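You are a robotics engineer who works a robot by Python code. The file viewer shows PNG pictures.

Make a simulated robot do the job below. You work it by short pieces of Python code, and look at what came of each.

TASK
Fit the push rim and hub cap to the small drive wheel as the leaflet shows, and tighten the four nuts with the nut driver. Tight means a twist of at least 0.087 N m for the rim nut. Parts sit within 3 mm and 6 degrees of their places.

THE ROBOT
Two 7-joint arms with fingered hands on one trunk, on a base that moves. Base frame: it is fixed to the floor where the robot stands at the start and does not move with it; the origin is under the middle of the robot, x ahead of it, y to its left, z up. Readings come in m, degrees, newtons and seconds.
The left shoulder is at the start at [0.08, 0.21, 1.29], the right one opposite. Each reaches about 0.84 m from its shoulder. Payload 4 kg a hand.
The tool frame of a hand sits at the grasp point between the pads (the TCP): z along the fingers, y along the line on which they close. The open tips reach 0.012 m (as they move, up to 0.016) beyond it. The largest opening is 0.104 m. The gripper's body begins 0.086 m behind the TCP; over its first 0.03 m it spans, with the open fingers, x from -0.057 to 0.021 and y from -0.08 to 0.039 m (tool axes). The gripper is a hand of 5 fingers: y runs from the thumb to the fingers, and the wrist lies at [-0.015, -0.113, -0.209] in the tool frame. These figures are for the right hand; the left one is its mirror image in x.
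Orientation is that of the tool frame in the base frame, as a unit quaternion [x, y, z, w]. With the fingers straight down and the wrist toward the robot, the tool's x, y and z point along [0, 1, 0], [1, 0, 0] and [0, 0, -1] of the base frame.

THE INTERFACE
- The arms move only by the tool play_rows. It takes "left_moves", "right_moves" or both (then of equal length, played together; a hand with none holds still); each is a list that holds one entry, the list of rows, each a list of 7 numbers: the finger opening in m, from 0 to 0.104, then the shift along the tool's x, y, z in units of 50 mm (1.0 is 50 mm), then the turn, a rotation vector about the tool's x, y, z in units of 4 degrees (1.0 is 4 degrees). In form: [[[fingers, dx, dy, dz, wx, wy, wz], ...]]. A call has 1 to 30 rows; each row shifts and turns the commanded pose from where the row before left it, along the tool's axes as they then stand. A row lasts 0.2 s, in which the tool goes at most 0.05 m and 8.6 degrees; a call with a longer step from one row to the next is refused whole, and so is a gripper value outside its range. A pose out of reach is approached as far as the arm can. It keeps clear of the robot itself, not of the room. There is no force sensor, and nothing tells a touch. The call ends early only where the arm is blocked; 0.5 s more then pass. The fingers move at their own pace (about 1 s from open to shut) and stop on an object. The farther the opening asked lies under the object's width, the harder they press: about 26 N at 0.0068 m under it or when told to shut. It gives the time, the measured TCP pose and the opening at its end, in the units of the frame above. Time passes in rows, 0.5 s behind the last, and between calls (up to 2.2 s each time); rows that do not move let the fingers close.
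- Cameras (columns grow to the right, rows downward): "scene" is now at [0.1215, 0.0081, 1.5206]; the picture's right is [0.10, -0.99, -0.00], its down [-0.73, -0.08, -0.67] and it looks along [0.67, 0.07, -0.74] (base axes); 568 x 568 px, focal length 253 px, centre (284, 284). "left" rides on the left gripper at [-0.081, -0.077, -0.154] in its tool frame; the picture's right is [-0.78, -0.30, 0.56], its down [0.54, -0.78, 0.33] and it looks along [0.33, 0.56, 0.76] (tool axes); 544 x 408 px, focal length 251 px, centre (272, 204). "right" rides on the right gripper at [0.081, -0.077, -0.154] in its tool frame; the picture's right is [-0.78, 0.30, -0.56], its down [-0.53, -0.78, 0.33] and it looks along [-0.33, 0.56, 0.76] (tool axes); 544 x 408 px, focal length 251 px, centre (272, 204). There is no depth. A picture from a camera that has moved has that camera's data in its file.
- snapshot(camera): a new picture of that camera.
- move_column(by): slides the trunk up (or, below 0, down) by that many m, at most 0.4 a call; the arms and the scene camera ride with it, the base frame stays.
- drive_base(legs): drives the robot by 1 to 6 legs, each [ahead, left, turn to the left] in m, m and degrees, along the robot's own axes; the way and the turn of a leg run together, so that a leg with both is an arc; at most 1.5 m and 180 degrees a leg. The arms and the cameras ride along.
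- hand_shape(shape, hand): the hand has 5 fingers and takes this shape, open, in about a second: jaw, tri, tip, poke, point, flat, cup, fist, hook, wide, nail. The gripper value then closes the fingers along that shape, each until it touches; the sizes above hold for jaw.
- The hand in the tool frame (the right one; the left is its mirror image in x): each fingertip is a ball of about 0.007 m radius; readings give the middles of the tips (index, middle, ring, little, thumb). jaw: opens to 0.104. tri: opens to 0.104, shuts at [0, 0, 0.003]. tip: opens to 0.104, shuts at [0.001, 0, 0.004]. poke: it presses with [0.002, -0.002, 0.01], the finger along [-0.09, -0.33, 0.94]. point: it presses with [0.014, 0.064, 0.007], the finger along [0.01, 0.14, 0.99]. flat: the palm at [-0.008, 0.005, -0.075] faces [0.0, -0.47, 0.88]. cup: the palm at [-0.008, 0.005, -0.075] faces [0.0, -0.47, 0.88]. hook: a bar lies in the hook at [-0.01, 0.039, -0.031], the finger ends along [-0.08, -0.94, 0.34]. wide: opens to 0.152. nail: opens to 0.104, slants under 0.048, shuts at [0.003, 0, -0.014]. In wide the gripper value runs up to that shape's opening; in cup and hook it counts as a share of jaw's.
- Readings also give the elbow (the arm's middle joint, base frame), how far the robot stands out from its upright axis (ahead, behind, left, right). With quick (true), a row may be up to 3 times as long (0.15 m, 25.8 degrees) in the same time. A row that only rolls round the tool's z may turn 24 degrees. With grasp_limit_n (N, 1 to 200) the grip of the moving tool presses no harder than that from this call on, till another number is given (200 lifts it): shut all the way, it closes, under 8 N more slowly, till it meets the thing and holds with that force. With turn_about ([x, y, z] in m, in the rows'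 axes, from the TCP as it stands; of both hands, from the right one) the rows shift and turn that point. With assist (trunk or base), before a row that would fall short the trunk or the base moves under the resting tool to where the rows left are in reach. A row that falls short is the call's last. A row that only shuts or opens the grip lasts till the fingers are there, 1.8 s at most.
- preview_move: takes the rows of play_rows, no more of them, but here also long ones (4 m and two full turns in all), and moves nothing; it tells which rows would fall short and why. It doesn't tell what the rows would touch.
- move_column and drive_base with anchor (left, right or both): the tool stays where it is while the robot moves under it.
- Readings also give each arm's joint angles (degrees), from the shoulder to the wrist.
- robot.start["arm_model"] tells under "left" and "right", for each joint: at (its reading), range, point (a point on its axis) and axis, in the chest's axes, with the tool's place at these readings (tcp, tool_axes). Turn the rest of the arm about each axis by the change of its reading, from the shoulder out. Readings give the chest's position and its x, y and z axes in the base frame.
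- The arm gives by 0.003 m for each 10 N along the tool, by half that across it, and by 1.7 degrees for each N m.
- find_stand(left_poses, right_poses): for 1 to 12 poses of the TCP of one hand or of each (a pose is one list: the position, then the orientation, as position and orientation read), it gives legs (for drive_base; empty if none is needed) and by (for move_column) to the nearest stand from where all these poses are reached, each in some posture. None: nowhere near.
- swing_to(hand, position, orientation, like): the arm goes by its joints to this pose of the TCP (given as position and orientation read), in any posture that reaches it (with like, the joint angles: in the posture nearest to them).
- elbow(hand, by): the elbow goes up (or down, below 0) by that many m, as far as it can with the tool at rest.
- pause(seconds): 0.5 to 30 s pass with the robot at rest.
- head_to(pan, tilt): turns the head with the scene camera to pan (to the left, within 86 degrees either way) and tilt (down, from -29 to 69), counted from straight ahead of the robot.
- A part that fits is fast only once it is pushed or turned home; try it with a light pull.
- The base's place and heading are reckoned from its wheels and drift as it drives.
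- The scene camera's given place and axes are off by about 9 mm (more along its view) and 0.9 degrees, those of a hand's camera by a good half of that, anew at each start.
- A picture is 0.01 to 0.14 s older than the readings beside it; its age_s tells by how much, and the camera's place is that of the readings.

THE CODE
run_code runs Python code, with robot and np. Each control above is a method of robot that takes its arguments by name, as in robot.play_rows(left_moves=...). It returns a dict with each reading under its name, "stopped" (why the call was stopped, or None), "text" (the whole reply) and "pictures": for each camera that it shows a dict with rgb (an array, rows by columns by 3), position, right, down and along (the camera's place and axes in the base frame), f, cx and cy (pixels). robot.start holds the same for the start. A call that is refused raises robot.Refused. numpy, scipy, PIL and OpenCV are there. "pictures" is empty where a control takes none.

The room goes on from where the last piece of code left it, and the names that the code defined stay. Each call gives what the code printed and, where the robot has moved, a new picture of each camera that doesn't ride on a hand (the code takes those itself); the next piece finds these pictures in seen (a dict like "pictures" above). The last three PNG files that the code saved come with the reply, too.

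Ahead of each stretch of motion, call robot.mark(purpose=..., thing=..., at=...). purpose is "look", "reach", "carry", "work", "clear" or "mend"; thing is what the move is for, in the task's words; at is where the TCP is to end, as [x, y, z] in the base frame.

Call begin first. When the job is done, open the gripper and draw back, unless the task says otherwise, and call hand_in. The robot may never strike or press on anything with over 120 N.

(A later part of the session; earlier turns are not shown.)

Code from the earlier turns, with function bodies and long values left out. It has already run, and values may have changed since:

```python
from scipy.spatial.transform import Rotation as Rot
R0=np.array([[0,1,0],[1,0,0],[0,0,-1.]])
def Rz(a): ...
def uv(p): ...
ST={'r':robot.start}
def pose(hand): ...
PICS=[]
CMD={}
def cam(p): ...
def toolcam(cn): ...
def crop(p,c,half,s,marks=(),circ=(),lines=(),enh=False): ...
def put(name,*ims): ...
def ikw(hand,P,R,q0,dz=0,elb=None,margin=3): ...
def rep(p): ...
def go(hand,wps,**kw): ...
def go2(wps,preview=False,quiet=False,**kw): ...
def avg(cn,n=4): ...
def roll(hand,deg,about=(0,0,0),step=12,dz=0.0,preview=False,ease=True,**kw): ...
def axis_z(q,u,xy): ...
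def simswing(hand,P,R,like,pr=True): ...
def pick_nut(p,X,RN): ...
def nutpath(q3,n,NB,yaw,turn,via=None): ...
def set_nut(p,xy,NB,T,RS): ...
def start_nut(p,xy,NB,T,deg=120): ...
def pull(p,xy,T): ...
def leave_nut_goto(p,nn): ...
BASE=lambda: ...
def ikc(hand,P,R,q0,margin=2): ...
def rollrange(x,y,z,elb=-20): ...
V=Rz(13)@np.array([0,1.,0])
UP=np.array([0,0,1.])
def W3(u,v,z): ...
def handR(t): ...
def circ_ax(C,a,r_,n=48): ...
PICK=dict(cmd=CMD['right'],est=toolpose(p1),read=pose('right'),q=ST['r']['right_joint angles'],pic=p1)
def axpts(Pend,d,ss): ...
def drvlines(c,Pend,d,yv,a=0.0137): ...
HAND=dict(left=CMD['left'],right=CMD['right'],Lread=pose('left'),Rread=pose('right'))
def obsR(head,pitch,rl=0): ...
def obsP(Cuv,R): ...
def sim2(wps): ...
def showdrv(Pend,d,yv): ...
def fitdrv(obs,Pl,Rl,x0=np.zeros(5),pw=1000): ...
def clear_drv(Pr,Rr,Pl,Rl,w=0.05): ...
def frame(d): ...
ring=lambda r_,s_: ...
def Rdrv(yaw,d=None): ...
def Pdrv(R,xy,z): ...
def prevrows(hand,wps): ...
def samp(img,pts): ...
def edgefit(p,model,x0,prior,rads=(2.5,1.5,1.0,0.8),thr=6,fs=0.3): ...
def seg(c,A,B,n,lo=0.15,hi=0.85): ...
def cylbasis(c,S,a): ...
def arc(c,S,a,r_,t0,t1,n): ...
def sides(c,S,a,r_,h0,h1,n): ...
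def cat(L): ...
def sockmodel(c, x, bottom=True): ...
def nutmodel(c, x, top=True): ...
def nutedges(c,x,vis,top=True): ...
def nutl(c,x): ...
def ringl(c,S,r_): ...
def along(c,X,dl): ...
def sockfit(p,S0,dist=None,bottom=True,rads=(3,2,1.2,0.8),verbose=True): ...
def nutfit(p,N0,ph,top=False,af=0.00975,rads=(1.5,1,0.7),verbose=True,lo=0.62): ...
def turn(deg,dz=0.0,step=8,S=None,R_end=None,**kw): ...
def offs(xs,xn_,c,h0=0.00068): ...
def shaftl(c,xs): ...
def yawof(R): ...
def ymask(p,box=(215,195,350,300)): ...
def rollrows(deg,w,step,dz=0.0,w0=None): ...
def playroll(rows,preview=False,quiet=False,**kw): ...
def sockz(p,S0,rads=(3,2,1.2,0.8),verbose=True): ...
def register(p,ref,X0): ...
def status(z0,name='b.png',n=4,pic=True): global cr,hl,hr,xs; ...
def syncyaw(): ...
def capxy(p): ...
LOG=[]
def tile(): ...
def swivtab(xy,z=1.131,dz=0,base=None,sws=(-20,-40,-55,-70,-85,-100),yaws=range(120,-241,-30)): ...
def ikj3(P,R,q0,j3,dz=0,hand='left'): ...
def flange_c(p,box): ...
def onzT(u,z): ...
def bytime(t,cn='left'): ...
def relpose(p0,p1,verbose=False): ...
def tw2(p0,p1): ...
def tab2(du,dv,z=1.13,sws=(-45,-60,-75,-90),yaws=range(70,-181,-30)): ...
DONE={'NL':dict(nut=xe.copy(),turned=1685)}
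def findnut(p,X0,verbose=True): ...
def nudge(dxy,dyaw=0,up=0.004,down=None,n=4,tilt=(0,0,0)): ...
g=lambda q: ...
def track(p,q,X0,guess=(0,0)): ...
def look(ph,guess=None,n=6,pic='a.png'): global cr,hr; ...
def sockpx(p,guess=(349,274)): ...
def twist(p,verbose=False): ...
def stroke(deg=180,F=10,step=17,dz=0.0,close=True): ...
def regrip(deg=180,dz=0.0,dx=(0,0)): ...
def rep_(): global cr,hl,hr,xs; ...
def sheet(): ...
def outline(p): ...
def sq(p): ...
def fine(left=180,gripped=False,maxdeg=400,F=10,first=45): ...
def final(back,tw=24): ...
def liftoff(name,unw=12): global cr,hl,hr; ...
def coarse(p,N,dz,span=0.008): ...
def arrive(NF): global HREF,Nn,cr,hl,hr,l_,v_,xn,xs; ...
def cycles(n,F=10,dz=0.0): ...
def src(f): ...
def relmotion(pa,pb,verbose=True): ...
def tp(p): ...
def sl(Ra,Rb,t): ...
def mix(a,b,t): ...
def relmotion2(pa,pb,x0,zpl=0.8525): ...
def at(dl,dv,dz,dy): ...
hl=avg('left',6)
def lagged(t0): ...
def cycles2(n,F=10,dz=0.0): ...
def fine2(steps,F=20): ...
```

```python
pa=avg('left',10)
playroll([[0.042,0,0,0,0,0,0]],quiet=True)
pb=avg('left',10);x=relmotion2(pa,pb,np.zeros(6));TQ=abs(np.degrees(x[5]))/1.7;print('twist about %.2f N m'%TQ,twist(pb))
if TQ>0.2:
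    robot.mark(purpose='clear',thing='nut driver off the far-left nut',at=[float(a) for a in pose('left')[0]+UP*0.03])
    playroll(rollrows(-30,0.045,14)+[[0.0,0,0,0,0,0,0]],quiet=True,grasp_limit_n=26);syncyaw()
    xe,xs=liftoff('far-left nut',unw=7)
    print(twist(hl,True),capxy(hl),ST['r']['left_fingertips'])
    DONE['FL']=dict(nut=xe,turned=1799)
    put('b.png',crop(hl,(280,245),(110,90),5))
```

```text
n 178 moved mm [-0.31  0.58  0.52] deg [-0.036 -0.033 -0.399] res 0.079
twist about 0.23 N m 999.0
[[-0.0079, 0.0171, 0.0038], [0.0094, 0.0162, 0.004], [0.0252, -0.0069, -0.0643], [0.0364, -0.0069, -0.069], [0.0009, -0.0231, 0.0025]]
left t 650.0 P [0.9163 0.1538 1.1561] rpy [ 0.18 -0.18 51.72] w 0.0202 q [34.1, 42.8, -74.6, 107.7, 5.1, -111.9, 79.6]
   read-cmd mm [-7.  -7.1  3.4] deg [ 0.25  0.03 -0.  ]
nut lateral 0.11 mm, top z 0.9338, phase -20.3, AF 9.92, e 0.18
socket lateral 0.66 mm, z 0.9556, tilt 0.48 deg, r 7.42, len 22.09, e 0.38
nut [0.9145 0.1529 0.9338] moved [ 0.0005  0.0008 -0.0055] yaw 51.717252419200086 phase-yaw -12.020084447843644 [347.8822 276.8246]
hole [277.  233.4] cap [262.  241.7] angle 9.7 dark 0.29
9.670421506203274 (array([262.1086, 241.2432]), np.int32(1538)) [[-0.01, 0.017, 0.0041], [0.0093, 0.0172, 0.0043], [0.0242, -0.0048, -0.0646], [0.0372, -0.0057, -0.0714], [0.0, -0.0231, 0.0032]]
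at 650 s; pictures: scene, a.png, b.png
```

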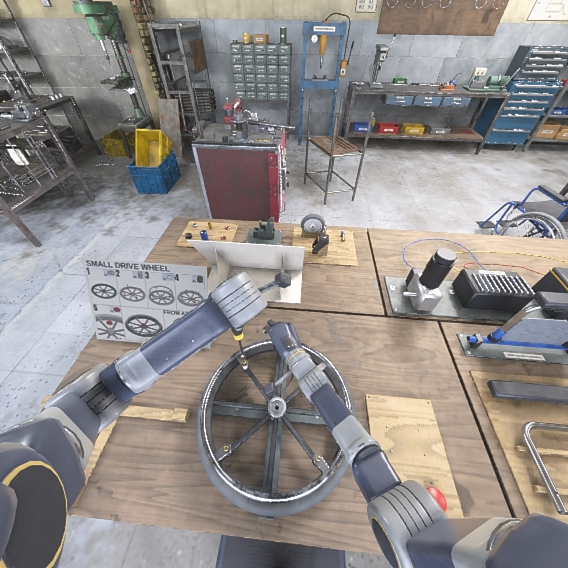

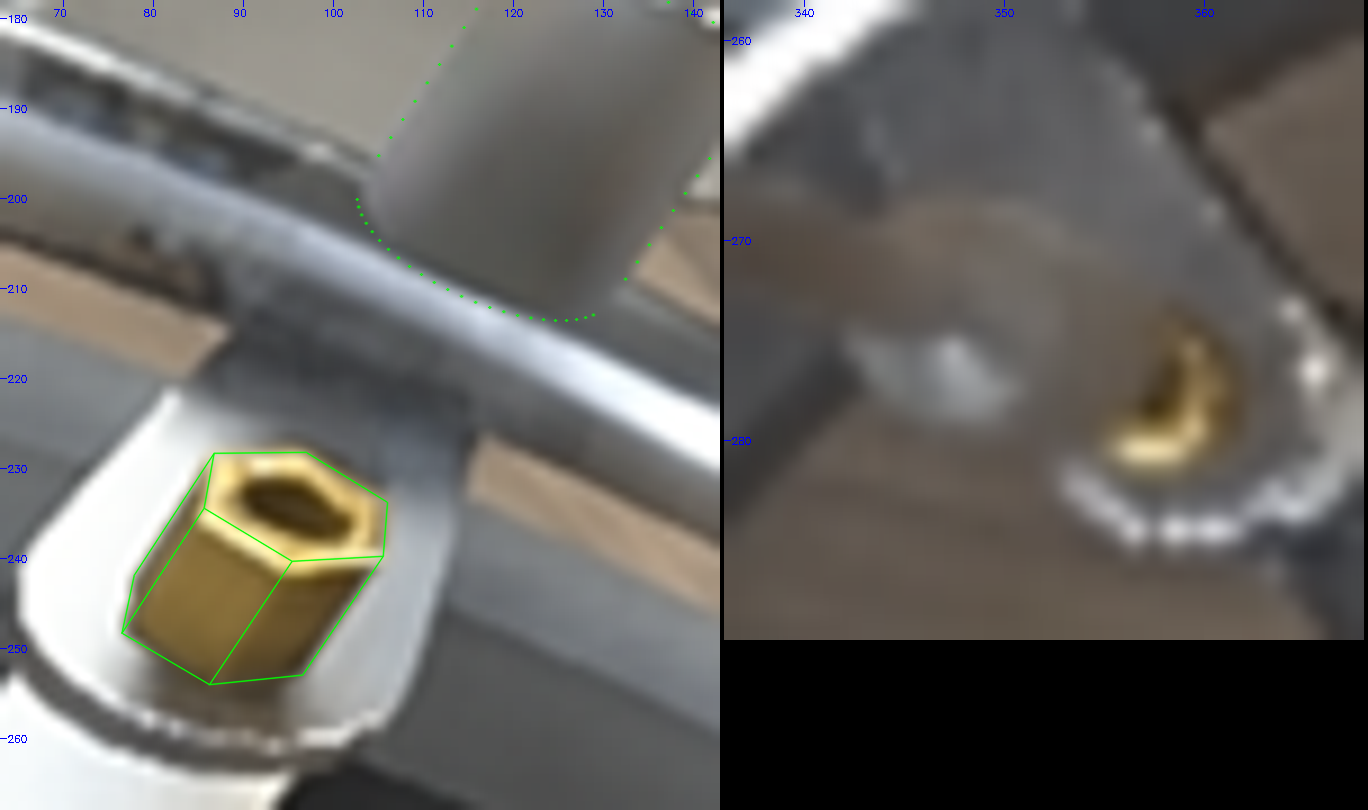

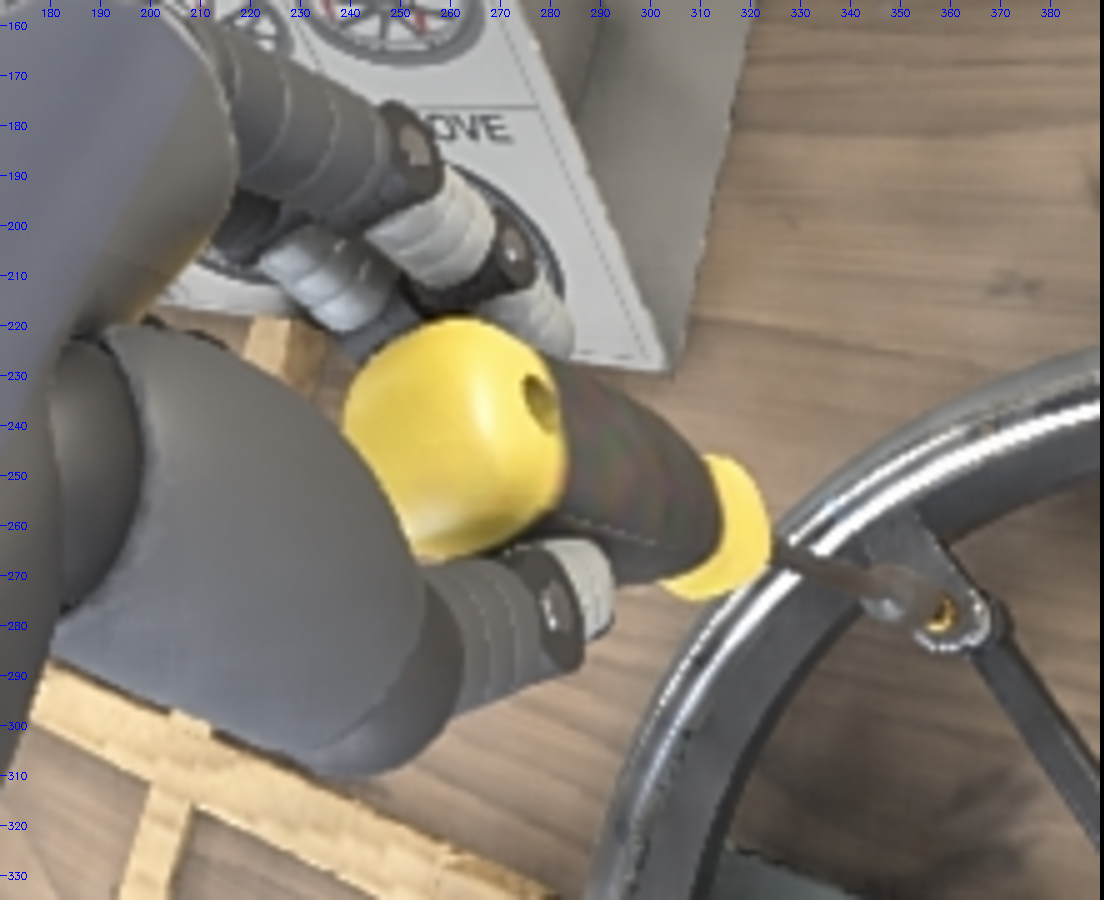

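```python
lastt=None
for i in list(range(178,300)):
    p=PICS[i];s=p['state']
    if s['t']==lastt: continue
    lastt=s['t']
    Rr_=Rot.from_quat(s['right_orientation']).as_matrix();Rl_=Rot.from_quat(s['left_orientation']).as_matrix();Q=Rz(-13)
    print(i,p['cam'],s['t'],'base',np.round(uv(np.r_[s['robot x, y, heading'][:2],0])[:2],3),'chest',s['chest position'][2],'\n   R',np.round(uv(np.array(s['right_position'])),3),'z',np.round(Q@Rr_[:,2],2),'y',np.round(Q@Rr_[:,1],2),np.round(s['right_joint angles']).astype(int),s['right_width'],'\n   L',np.round(uv(np.array(s['left_position'])),3),'z',np.round(Q@Rl_[:,2],2),np.round(s['left_joint angles']).astype(int),s['left_width'])
    if i>245: break
print(HAND.keys(),PICK.keys())
s=ST['r'];print(s['right_joint angles'],s['left_joint angles'],s['chest position'],s['right_elbow'])
print([j['range'] for j in robot.start['arm_model']['right']['joints']] if 'joints' in robot.start['arm_model']['right'] else robot.start['arm_model']['right'])
```

```text
178 scene 182.6 base [ 0.281 -0.157] chest 1.2977 
   R [ 0.927 -0.288  0.974] z [ 0.    0.01 -1.  ] y [ 0.71 -0.7  -0.  ] [ -7  50 -21  58 -18 -90  65] 0.0241 
   L [0.702 0.21  1.083] z [-0.01 -0.   -1.  ] [  34   31    3  117   22 -115  -22] 0.0443
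181 right 187.0 base [ 0.281 -0.157] chest 1.2985 
   R [ 0.725 -0.681  0.935] z [ 0.  0. -1.] y [-0. -1.  0.] [ 36  29  -7  81 -28 -90  56] 0.037 
   L [0.701 0.209 1.083] z [-0.01 -0.   -1.  ] [  34   31    3  117   22 -115  -22] 0.0443
186 right 188.2 base [ 0.281 -0.157] chest 1.2985 
   R [ 0.728 -0.68   0.869] z [-0. -0. -1.] y [ 0. -1.  0.] [ 35  25  -7  73 -30 -80  63] 0.0363 
   L [0.701 0.209 1.083] z [-0.01 -0.   -1.  ] [  34   31    3  117   22 -115  -22] 0.0443
187 right 189.3 base [ 0.281 -0.157] chest 1.2985 
   R [ 0.728 -0.68   0.869] z [-0. -0. -1.] y [-0. -1.  0.] [ 35  25  -7  73 -30 -80  63] 0.0217 
   L [0.701 0.209 1.083] z [-0.01 -0.   -1.  ] [  34   31    3  117   22 -115  -22] 0.0443
188 right 190.6 base [ 0.281 -0.157] chest 1.2985 
   R [ 0.729 -0.68   0.92 ] z [ 0.    0.01 -1.  ] y [-0.   -1.   -0.01] [ 35  28  -6  79 -28 -88  58] 0.019 
   L [0.701 0.209 1.083] z [-0.01 -0.   -1.  ] [  34   31    3  117   22 -115  -22] 0.0443
189 right 198.2 base [ 0.281 -0.157] chest 1.4584 
   R [ 0.76  -0.169  1.202] z [-0.    0.71 -0.71] y [1. 0. 0.] [ 11  13 -20 111  32 -73  32] 0.0182 
   L [ 0.759 -0.08   1.287] z [-0.   -0.71 -0.71] [  8  26  -4 116  39 -95  32] 0.0538
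198 right 199.6 base [ 0.281 -0.157] chest 1.4584 
   R [ 0.759 -0.17   1.202] z [-0.    0.71 -0.71] y [1. 0. 0.] [ 11  13 -20 111  32 -73  32] 0.0181 
   L [ 0.756 -0.131  1.242] z [ 0.   -0.68 -0.74] [  0  19  -9 115  28 -84  35] 0.0465
211 right 201.3 base [ 0.281 -0.157] chest 1.4584 
   R [ 0.759 -0.169  1.202] z [ 0.    0.71 -0.71] y [1. 0. 0.] [ 11  13 -20 111  32 -73  31] 0.0185 
   L [ 0.757 -0.131  1.242] z [ 0.   -0.68 -0.74] [  0  19  -9 115  28 -84  35] 0.0277
220 right 203.9 base [ 0.281 -0.157] chest 1.4589 
   R [ 0.76  -0.202  1.235] z [-0.    0.71 -0.71] y [1. 0. 0.] [ 17  17 -20 114  37 -81  31] 0.0496 
   L [ 0.757 -0.131  1.242] z [ 0.   -0.67 -0.74] [  0  19  -9 115  28 -84  35] 0.0244
226 right 207.0 base [ 0.281 -0.157] chest 1.4581 
   R [ 0.82  -0.17   1.062] z [ 0.51  0.75 -0.42] y [0.24 0.35 0.91] [  13   15  -16   49  123  -66 -126] 0.0063 
   L [ 0.699 -0.06   1.302] z [ 0.   -0.55 -0.84] [   8   29   -6  129   33 -112   34] 0.0219
234 right 209.7 base [ 0.281 -0.157] chest 1.4592 
   R [ 0.804 -0.089  0.96 ] z [ 0.39  0.57 -0.72] y [0.4  0.6  0.69] [  -1   17  -20   44  118  -42 -126] 0.0063 
   L [ 0.697 -0.06   1.16 ] z [ 0.06 -0.1  -0.99] [  -3   11  -30  120  -24 -102   51] 0.0214
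258 right 210.9 base [ 0.281 -0.157] chest 1.4592 
   R [ 0.804 -0.089  0.96 ] z [ 0.39  0.57 -0.72] y [0.4  0.6  0.69] [  -1   17  -20   44  118  -42 -126] 0.0063 
   L [ 0.698 -0.061  1.145] z [ 0.04 -0.09 -1.  ] [  -4   10  -30  117  -25 -102   53] 0.0214
dict_keys(['left', 'right', 'Lread', 'Rread']) dict_keys(['cmd', 'est', 'read', 'q', 'pic', 'pic2'])
[-32.2, 15.7, 5.3, 46.5, 157.8, -19.8, -161.8] [34.1, 42.8, -74.6, 107.7, 5.1, -111.9, 79.6] [0.4987, -0.1116, 1.4586] [0.6626, -0.2535, 1.1614]
{'at': [46.71, 59.62, -34.92, 113.2, 44.6, -115.43, 21.52], 'range': [[-107.0, 107.0], [-66.0, 124.0], [-147.0, 147.0], [2.0, 147.0], [-164.0, 164.0], [-115.0, 115.0], [-172.0, 172.0]], 'point': [[0.0764, -0.2091, 0.0704], [0.0765, -0.2091, 0.0004], [0.1299, -0.2657, -0.0449], [0.2404, -0.3994, -0.1649], [0.2633, -0.3568, -0.0796], [0.3467, -0.2892, 0.0939], [0.3891, -0.2892, 0.0382]], 'axis': [[0.0027, -0.0007, -1.0], [-0.7278, -0.6857, -0.0015], [0.5929, -0.6283, -0.5037], [-0.3996, -0.7726, 0.4933], [0.409, 0.3314, 0.8503], [0.2916, -0.9303, 0.2223], [0.6053, -0.0005, -0.796]], 'slides': [False, False, False, False, False, False, False], 'tcp': [0.4611, -0.2743, -0.1148], 'tool_axes': [[0.0004, 1.0, -0.0003], [1.0, -0.0004, 0.0043], [0.0043, -0.0003, -1.0]]}
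at 650 s; pictures: none, as the robot has not moved
```

```python
Pl0,Rl0=CMD['left'];Pr0,Rr0=CMD['right'];offL=pose('left')[0]-Pl0;offR=pose('right')[0]-Pr0;print(offL,offR)
offL=np.array([-0.0073,-0.007,0.002]);offR=np.array([0,-0.0048,0.003])
Rr,Rl,d=handR(12)
H=W3(0.90,-0.215,1.15)            # right TCP, as read
NECK=np.array([0.001,0.001,0.054]);GR=np.array([0,-0.001,0.003])
PlH=H+Rr@GR-Rl@NECK-offL;PrH=H-offR;PrA=PrH-Rr[:,2]*0.055
print(np.degrees(Rot.from_matrix(Rr@Rr0.T).magnitude()),np.degrees(Rot.from_matrix(Rl@Rl0.T).magnitude()))
def seg(t,tl,upr=0,w=None,n=5,upl=0):
    return dict(left=dict(P=mix(Pl0,PlH,tl)+UP*upl,R=sl(Rl0,Rl,tl)),right=dict(P=mix(Pr0,PrA,t)+UP*upr,R=sl(Rr0,Rr,t),w=w),n=n)
wps=[seg(0.08,0.02,0.012,0.01,3,0.01),seg(0.45,0.25,0.015,0.03,7,0.015),seg(0.88,0.8,0.003,0.056,8,0.005),seg(1,1,0,0.056,4)]
L=sim2(wps)
print(np.round([clear_drv(r_[0],r_[1],l__[0],l__[1]) for l__,r_ in zip(L['left'],L['right'])],3))
r=go2(wps,preview=True)
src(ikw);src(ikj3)
```

```text
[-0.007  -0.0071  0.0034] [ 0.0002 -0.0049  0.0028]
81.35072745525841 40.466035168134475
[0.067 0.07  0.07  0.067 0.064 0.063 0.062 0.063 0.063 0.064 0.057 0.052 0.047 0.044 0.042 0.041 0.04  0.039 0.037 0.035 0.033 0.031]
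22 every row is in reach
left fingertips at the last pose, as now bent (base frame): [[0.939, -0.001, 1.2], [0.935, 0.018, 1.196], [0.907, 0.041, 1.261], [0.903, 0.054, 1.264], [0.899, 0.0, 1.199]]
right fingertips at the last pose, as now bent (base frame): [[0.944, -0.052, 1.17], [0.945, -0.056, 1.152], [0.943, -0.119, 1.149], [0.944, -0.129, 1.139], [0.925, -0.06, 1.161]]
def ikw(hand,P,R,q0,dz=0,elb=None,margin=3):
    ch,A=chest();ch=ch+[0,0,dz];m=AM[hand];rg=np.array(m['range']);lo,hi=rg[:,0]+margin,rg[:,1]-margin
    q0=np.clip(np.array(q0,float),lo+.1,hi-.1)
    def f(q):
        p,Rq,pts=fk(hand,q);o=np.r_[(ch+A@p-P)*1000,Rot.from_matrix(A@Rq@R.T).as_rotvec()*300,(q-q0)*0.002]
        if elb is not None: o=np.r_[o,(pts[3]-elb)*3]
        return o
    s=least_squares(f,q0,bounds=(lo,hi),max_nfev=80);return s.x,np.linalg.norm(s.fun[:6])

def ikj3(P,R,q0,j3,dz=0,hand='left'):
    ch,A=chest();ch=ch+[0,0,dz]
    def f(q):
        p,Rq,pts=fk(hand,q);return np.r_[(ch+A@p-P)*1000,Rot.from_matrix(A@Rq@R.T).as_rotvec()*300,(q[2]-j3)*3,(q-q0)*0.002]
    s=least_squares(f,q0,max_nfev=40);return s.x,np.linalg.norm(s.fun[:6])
at 650 s; pictures: scene
```

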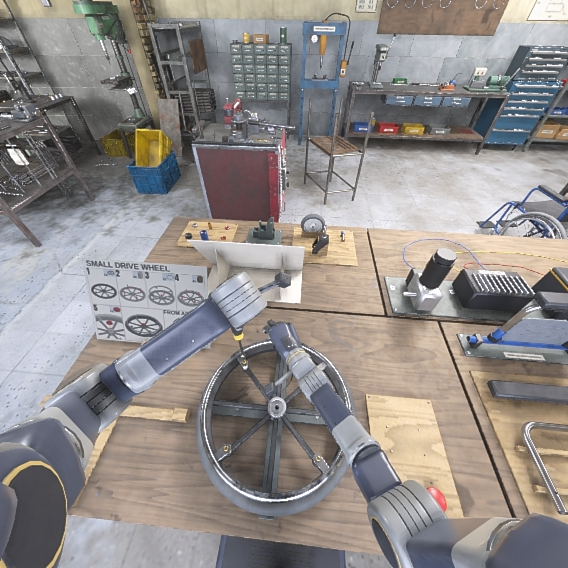

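```python
robot.mark(purpose='carry',thing='nut driver to the right hand',at=[float(a) for a in PlH+offL])
r=go2(wps)
hr=avg('right',5);hl=avg('left',5)
Pl,Rl_=pose('left');Pr,Rr_=pose('right')
Pe=Pl+Rl_@np.array([0.001,0.001,-0.028])
cR=toolcam('right') if 0 else cam(hr)
put('a.png',crop(hr,(272,204),(272,204),2,lines=drvlines(cR,Pe,Rl_[:,2],Rl_[:,1])))
put('b.png',crop(hl,(300,250),(120,90),4))
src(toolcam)
```

```text
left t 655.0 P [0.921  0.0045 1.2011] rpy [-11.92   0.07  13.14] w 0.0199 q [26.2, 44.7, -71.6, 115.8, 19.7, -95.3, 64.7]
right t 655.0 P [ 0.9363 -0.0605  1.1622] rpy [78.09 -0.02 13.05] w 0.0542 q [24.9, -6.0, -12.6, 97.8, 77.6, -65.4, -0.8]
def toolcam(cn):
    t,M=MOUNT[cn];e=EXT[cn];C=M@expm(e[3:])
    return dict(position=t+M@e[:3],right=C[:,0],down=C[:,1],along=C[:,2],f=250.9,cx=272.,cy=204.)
at 655 s; pictures: scene, a.png, b.png
```

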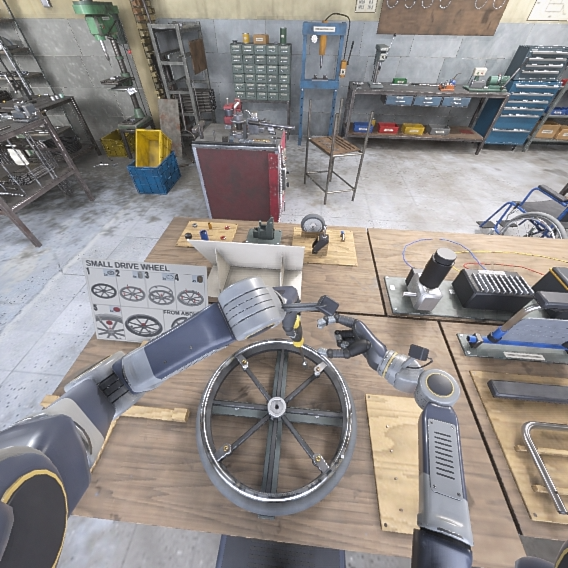

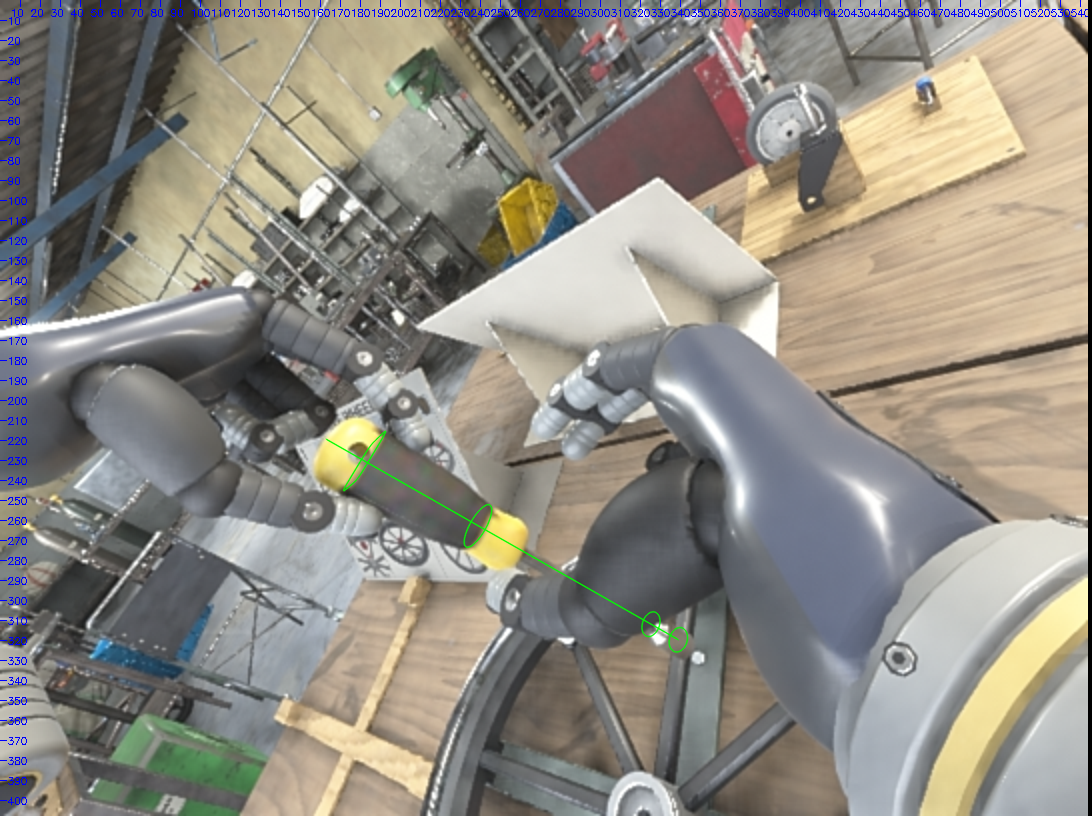

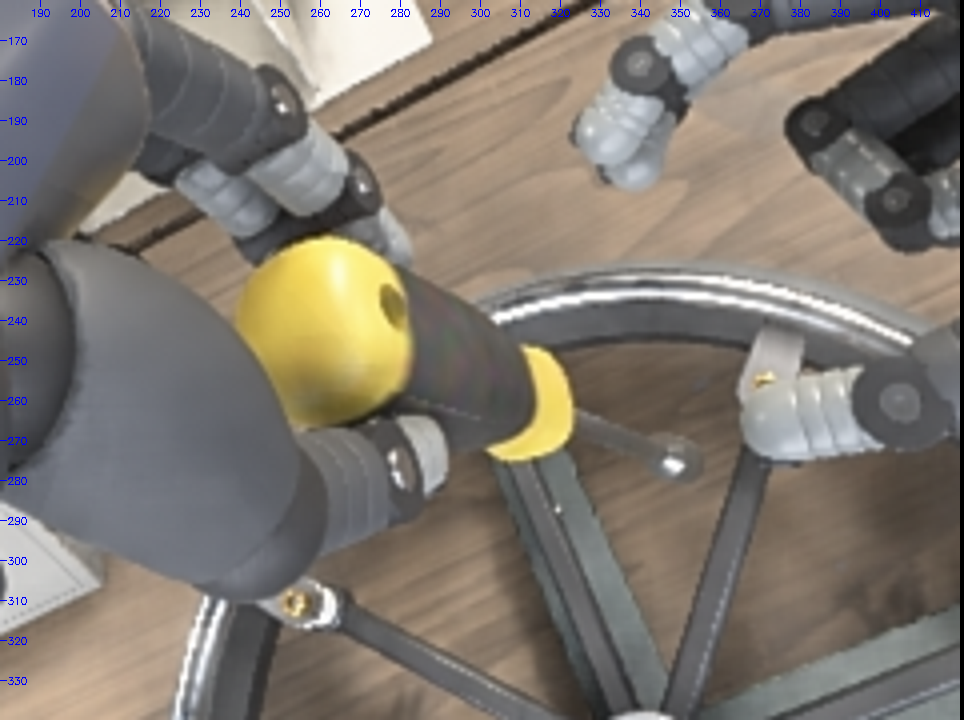

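```python
G=Pl+Rl_@NECK;print('neck in right tool',np.round(Rr_.T@(G-Pr)*1000,1))
dP=G-Rr_@np.array([0,0.0005,0.003])-Pr
robot.mark(purpose='reach',thing='nut driver',at=[float(a) for a in Pr+dP])
P,R=CMD['right']
go('right',[dict(P=P+dP*0.7,w=0.048,n=3),dict(P=P+dP,w=0.04,n=3)])
hr=avg('right',5);hl=avg('left',5)
Pl,Rl_=pose('left');Pr,Rr_=pose('right');print('neck in right tool',np.round(Rr_.T@(Pl+Rl_@NECK-Pr)*1000,1))
put('a.png',crop(hr,(272,240),(110,80),4),crop(PICK['pic'],(272,240),(110,80),4))
put('b.png',crop(hl,(300,250),(120,90),4))
```

```text
neck in right tool [-2.2  0.7 58.3]
right t 656.7 P [ 0.9238 -0.0095  1.1499] rpy [78.16  0.03 13.1 ] w 0.0398 q [20.0, -7.3, -18.9, 96.0, 76.8, -53.9, -1.6]
   read-cmd mm [-1.7 -7.2  5. ] deg [0.15 0.07 0.1 ]
neck in right tool [-0.8  1.3  4.5]
at 657 s; pictures: scene, a.png, b.png
```

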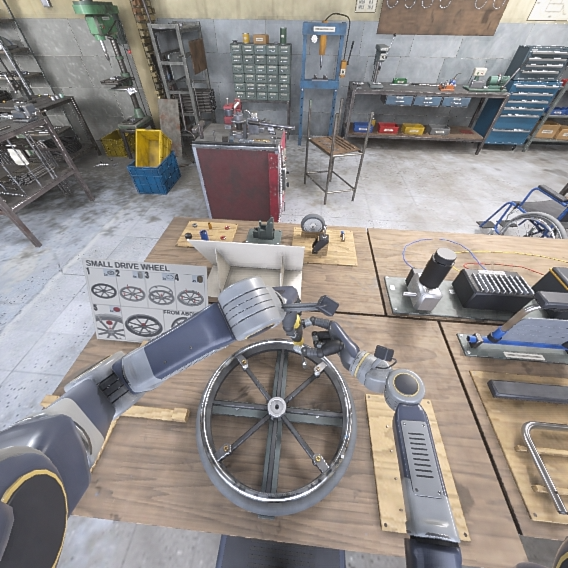

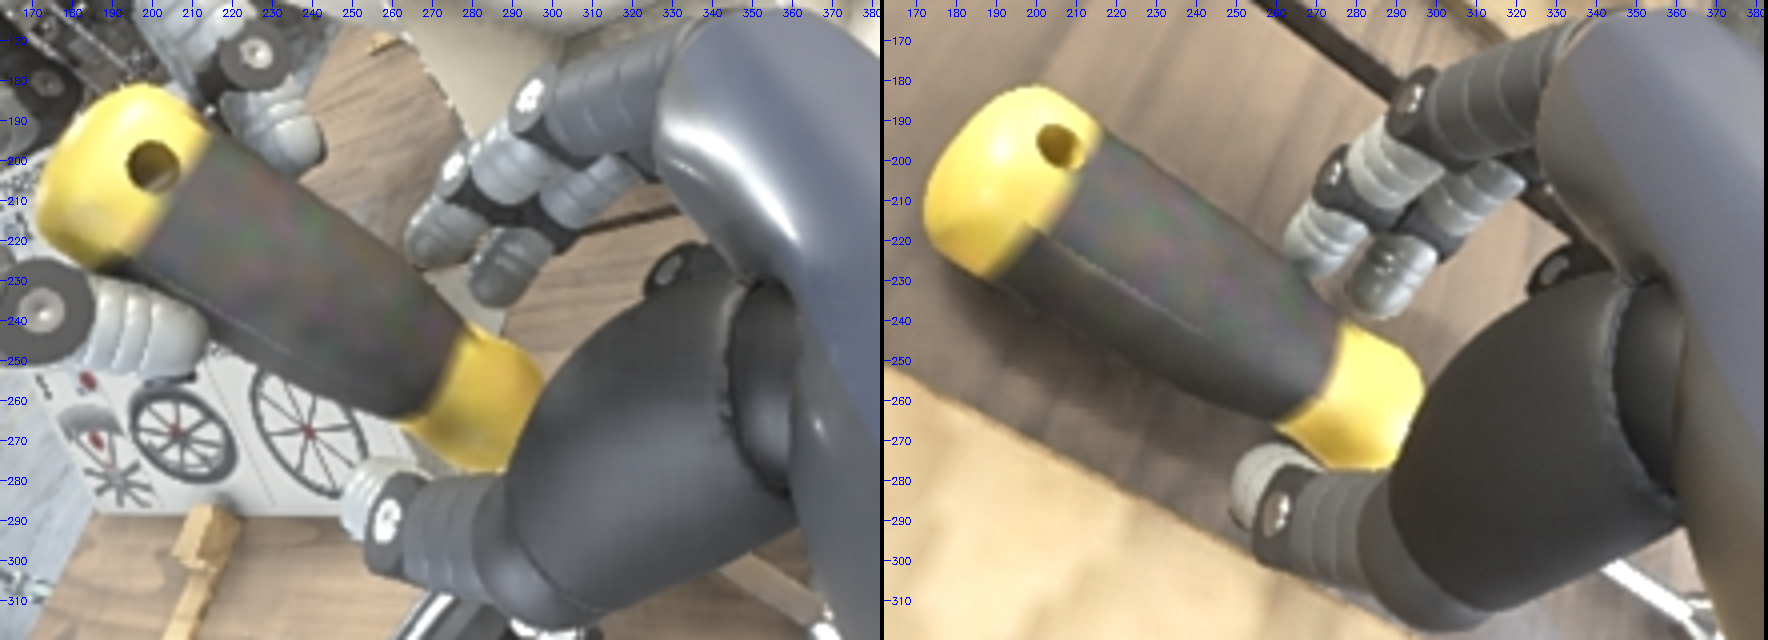

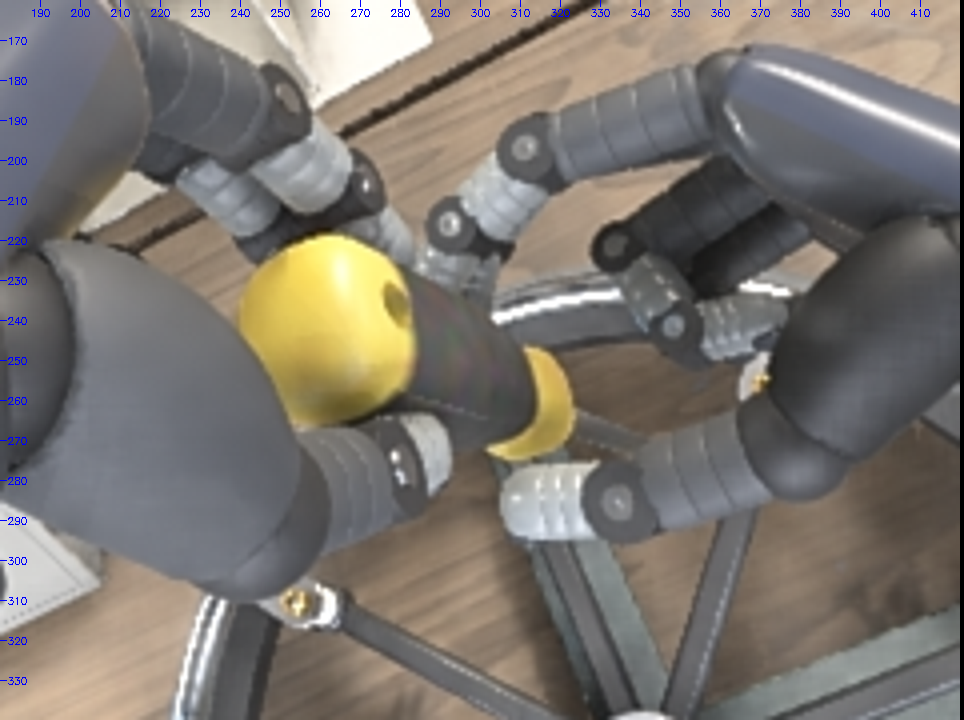

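```python
robot.mark(purpose='carry',thing='nut driver',at=[float(a) for a in Pr])
go('right',[dict(w=0.0,n=1)],grasp_limit_n=20)
print(ST['r']['right_fingertips'])
if ST['r']['right_width']>0.015:
    go('left',[dict(w=0.05,n=1)])
hr=avg('right',4);print(ST['r']['right_fingertips'],ST['r']['right_width'])
put('a.png',crop(hr,(272,240),(110,80),4),crop(PICS[188],(272,240),(110,80),4))
```

```text
right t 658.0 P [ 0.9241 -0.0094  1.1504] rpy [78.16  0.03 13.1 ] w 0.0208 q [20.0, -7.2, -18.9, 96.1, 76.7, -53.8, -1.5]
   read-cmd mm [-1.4 -7.1  5.5] deg [0.15 0.07 0.1 ]
[[0.0095, 0.0169, 0.0041], [-0.0093, 0.017, 0.0045], [-0.0249, -0.0068, -0.0568], [-0.0359, -0.0081, -0.0638], [0.0, -0.0183, 0.0031]]
left t 659.7 P [0.921  0.0046 1.2015] rpy [-12.01  -0.    13.15] w 0.0499 q [26.2, 44.7, -71.6, 115.8, 19.7, -95.3, 64.7]
   read-cmd mm [-6.7 -7.8  1.1] deg [-0.01 -0.01  0.15]
[[0.0095, 0.0169, 0.0041], [-0.0082, 0.0168, 0.0027], [-0.0249, -0.0041, -0.0665], [-0.0368, -0.006, -0.0716], [0.0, -0.0183, 0.0031]] 0.0187
at 660 s; pictures: scene, a.png
```

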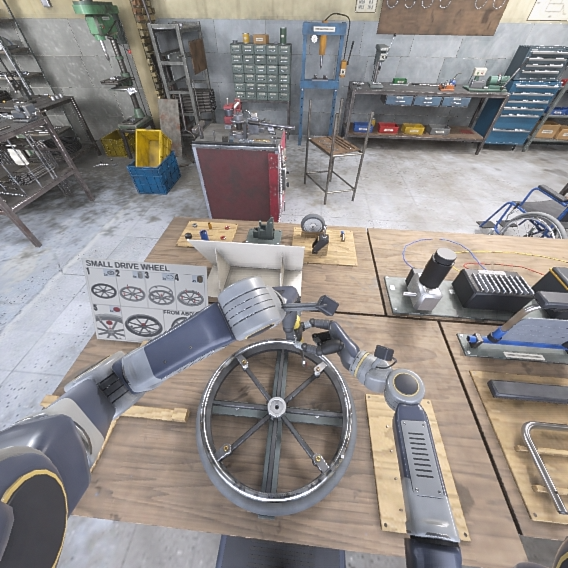

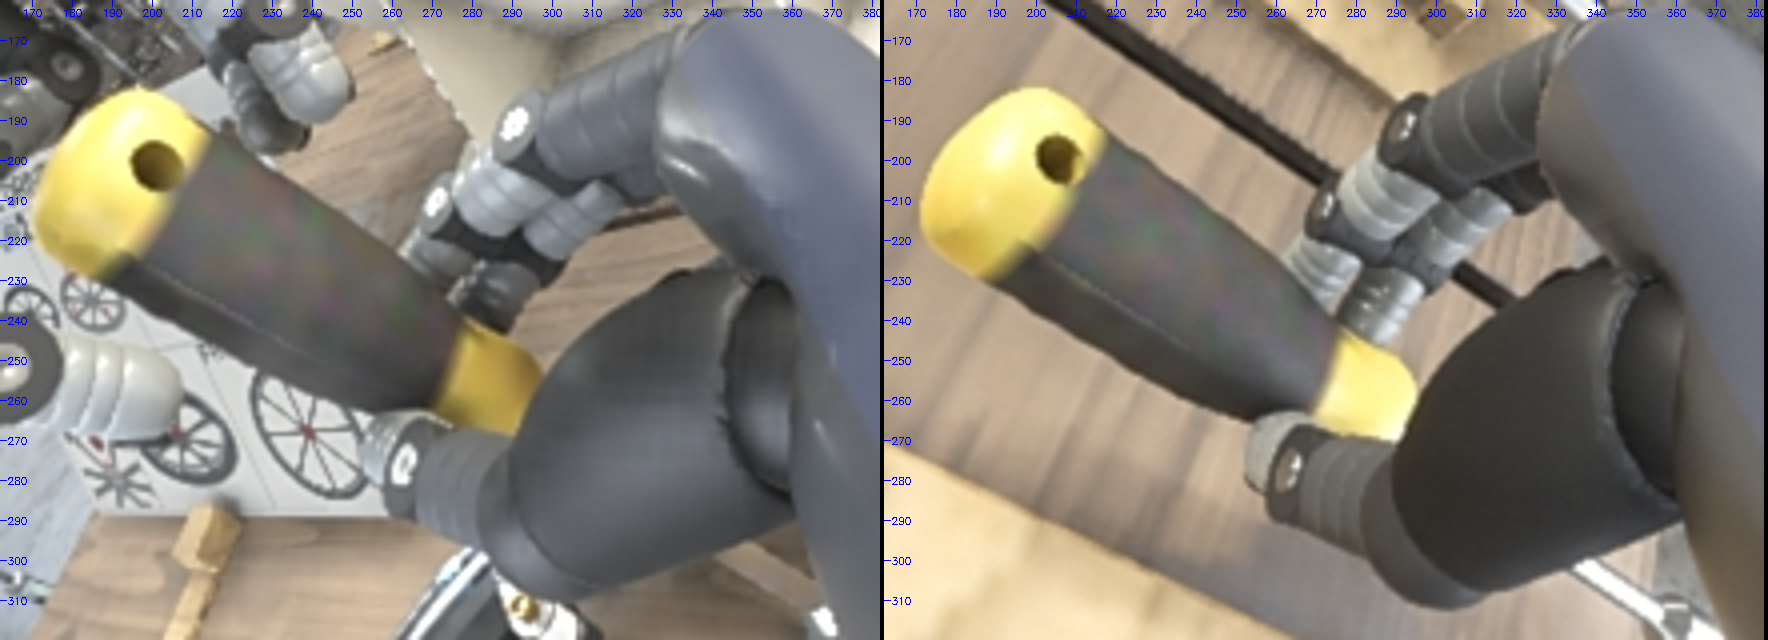

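```python
Pl0,Rl0=CMD['left'];Pr0,Rr0=CMD['right'];offR=np.array([-0.001,-0.006,0.004])
Rpick=Rz(-77)@R0;Ppl=W3(0.727,-0.6805,0.869)+np.array([-0.003,0.001,0])-offR
PrA=Ppl+UP*0.05
PlR=W3(0.80,0.10,1.23);RlR=Rz(13)@R0
def segr(t,tr,z,tl,n,lz=0):
    P=mix(Pr0,PrA,t);P[2]=z
    return dict(right=dict(P=P,R=sl(Rr0,Rpick,tr)),left=dict(P=mix(Pl0,PlR,tl)+UP*lz,R=sl(Rl0,RlR,tl)),n=n)
wps=[dict(right=dict(P=Pr0-Rr0[:,2]*0.035-Rr0[:,0]*0.006),left=dict(P=Pl0-Rl0[:,2]*0.025+V*0.008),n=3),
     segr(0.25,0.15,1.14,0.3,4,0.02),segr(0.6,0.6,1.08,0.8,8,0.01),segr(0.92,0.93,0.98,1,7),segr(1,1,PrA[2],1,4)]
L=sim2(wps)
print(np.round([uv(r_[0]-r_[1][:,0]*0.148) for r_ in L['right']][::2],3))
r=go2(wps,preview=True)
q=ST['r']['right_joint angles']
for r_ in L['right'][::3]+[L['right'][-1]]:
    q,e=ikw('right',r_[0],r_[1],q);print(np.round(q).astype(int),round(e,1))
```

```text
[[ 0.901 -0.253  1.001]
 [ 0.901 -0.277  1.002]
 [ 0.865 -0.327  1.002]
 [ 0.827 -0.376  1.004]
 [ 0.788 -0.426  1.001]
 [ 0.75  -0.471  1.001]
 [ 0.714 -0.51   1.004]
 [ 0.68  -0.545  1.009]
 [ 0.651 -0.578  0.997]
 [ 0.626 -0.609  0.986]
 [ 0.603 -0.636  0.975]
 [ 0.59  -0.655  0.955]
 [ 0.582 -0.667  0.928]]
26 every row is in reach
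left fingertips at the last pose, as now bent (base frame): [[0.782, 0.269, 1.227], [0.778, 0.286, 1.228], [0.737, 0.293, 1.289], [0.732, 0.303, 1.295], [0.717, 0.263, 1.23]]
right fingertips at the last pose, as now bent (base frame): [[0.872, -0.513, 0.914], [0.855, -0.517, 0.915], [0.834, -0.5, 0.984], [0.822, -0.501, 0.989], [0.855, -0.481, 0.915]]
[ 20  -6 -18  94  77 -55  -2] 0.0
[ 24  -9 -13  99  73 -62   0] 0.0
[ 27 -17  -4 111  63 -68   8] 0.0
[ 31 -23  -1 121  46 -69  18] 0.0
[ 33 -25  -1 126  26 -70  28] 0.0
[ 35 -24  -2 125   7 -70  38] 0.0
[ 37 -22  -2 118  -8 -68  46] 0.0
[ 38 -16  -3 106 -25 -66  56] 0.0
[ 39 -13  -2  94 -32 -60  63] 0.0
[ 39 -12  -1  90 -35 -58  66] 0.0
at 660 s; pictures: scene
```

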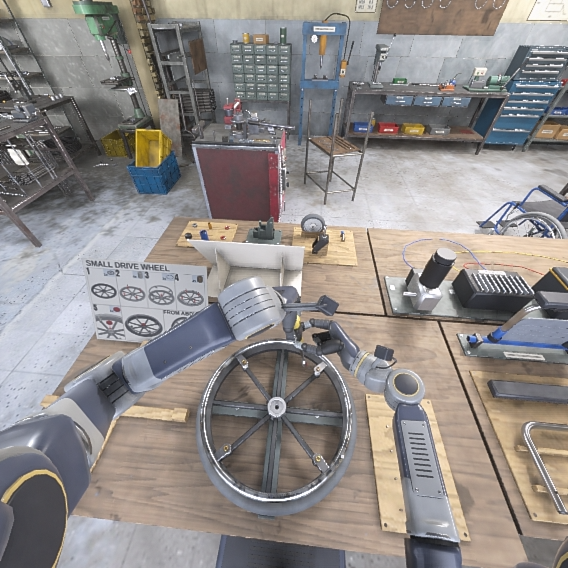

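```python
robot.mark(purpose='carry',thing='nut driver',at=[float(a) for a in Ppl+offR])
r=go2(wps)
hr=avg('right',5);HA=hr
put('a.png',crop(hr,(272,204),(272,204),1),crop(PICS[188],(272,204),(272,204),1))
put('b.png',crop(hr,(272,240),(110,80),4),crop(PICS[188],(272,240),(110,80),4))
print(uv(pose('right')[0]))
```

```text
left t 665.4 P [0.7499 0.2693 1.2323] rpy [ 0.07 -0.09 12.91] w 0.0499 q [101.9, 39.0, -70.3, 136.5, 50.6, -98.5, 7.7]
right t 665.4 P [ 0.8599 -0.4993  0.9176] rpy [  0.09  -0.24 -76.67] w 0.019 q [34.7, -11.9, 2.7, 90.0, -33.7, -58.3, 65.8]
[ 0.7255 -0.6799  0.9176]
at 665 s; pictures: scene, a.png, b.png
```

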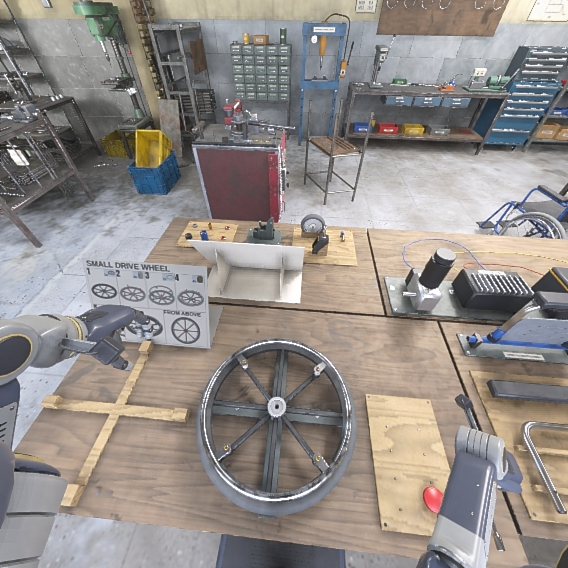

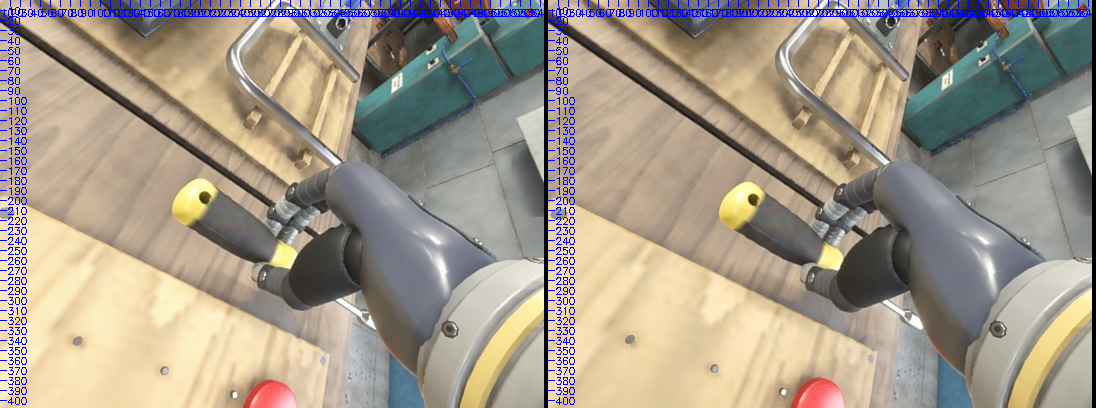

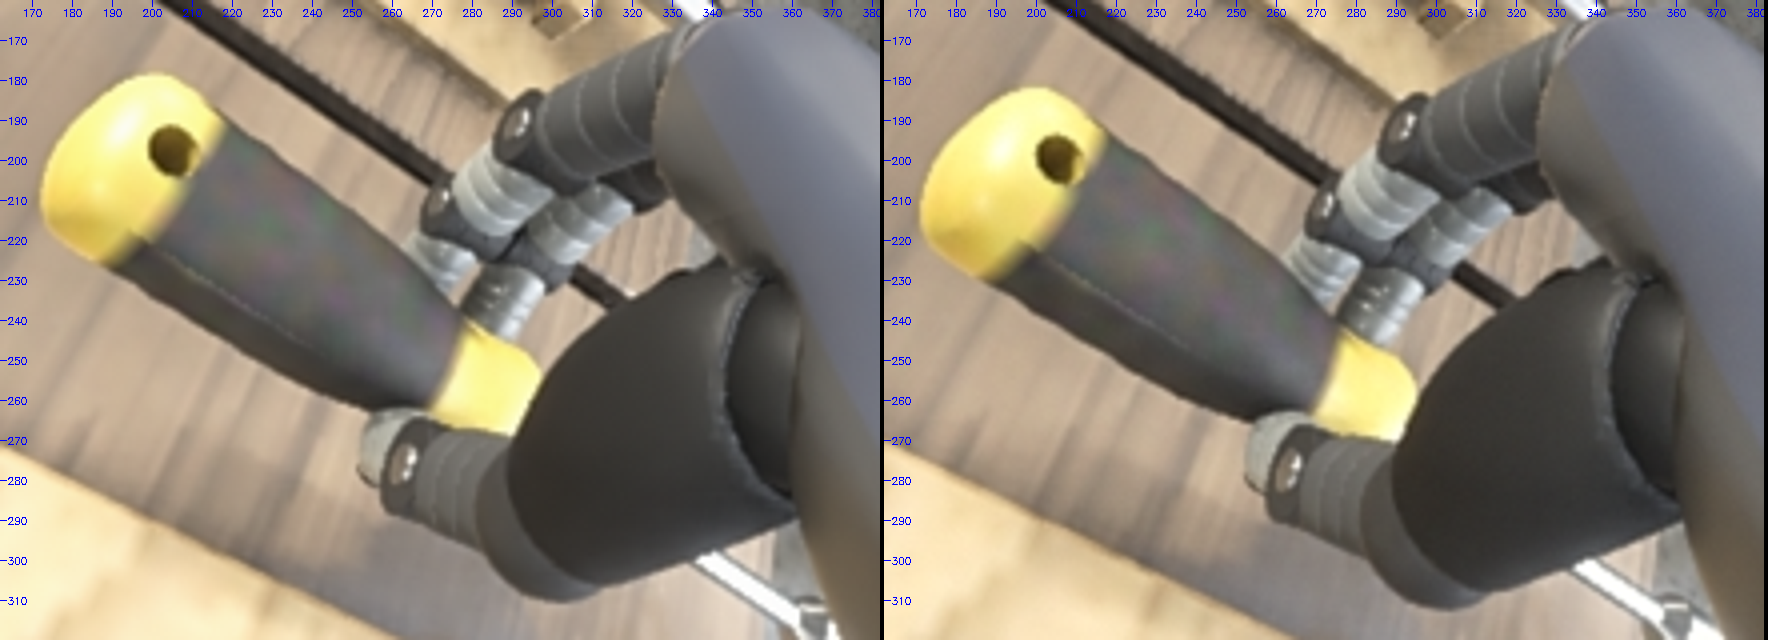

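```python
P,R=CMD['right'];dz=pose('right')[0][2]-0.8688
go('right',[dict(P=P-UP*(dz-0.008),n=3),dict(P=P-UP*dz,n=3)])
hb=avg('right',3)
robot.mark(purpose='clear',thing='nut driver',at=[float(a) for a in pose('right')[0]])
go('right',[dict(w=0.038,n=1)])
hr=avg('right',5);HB=hr
put('a.png',crop(hr,(272,204),(272,204),1),crop(PICK['pic'],(272,204),(272,204),1))
put('b.png',crop(hb,(272,240),(110,80),4),crop(hr,(272,240),(110,80),4))
```

```text
right t 666.9 P [ 0.8592 -0.4991  0.8685] rpy [  0.09  -0.24 -76.67] w 0.019 q [34.6, -9.9, 3.1, 78.8, -37.4, -50.7, 72.0]
   read-cmd mm [-0.2 -6.6  2.3] deg [-0.21 -0.14  0.33]
right t 668.4 P [ 0.8592 -0.499   0.8689] rpy [  0.09  -0.24 -76.67] w 0.0371 q [34.6, -9.9, 3.1, 78.9, -37.4, -50.8, 71.9]
   read-cmd mm [-0.2 -6.5  2.7] deg [-0.21 -0.14  0.33]
at 668 s; pictures: scene, a.png, b.png
```

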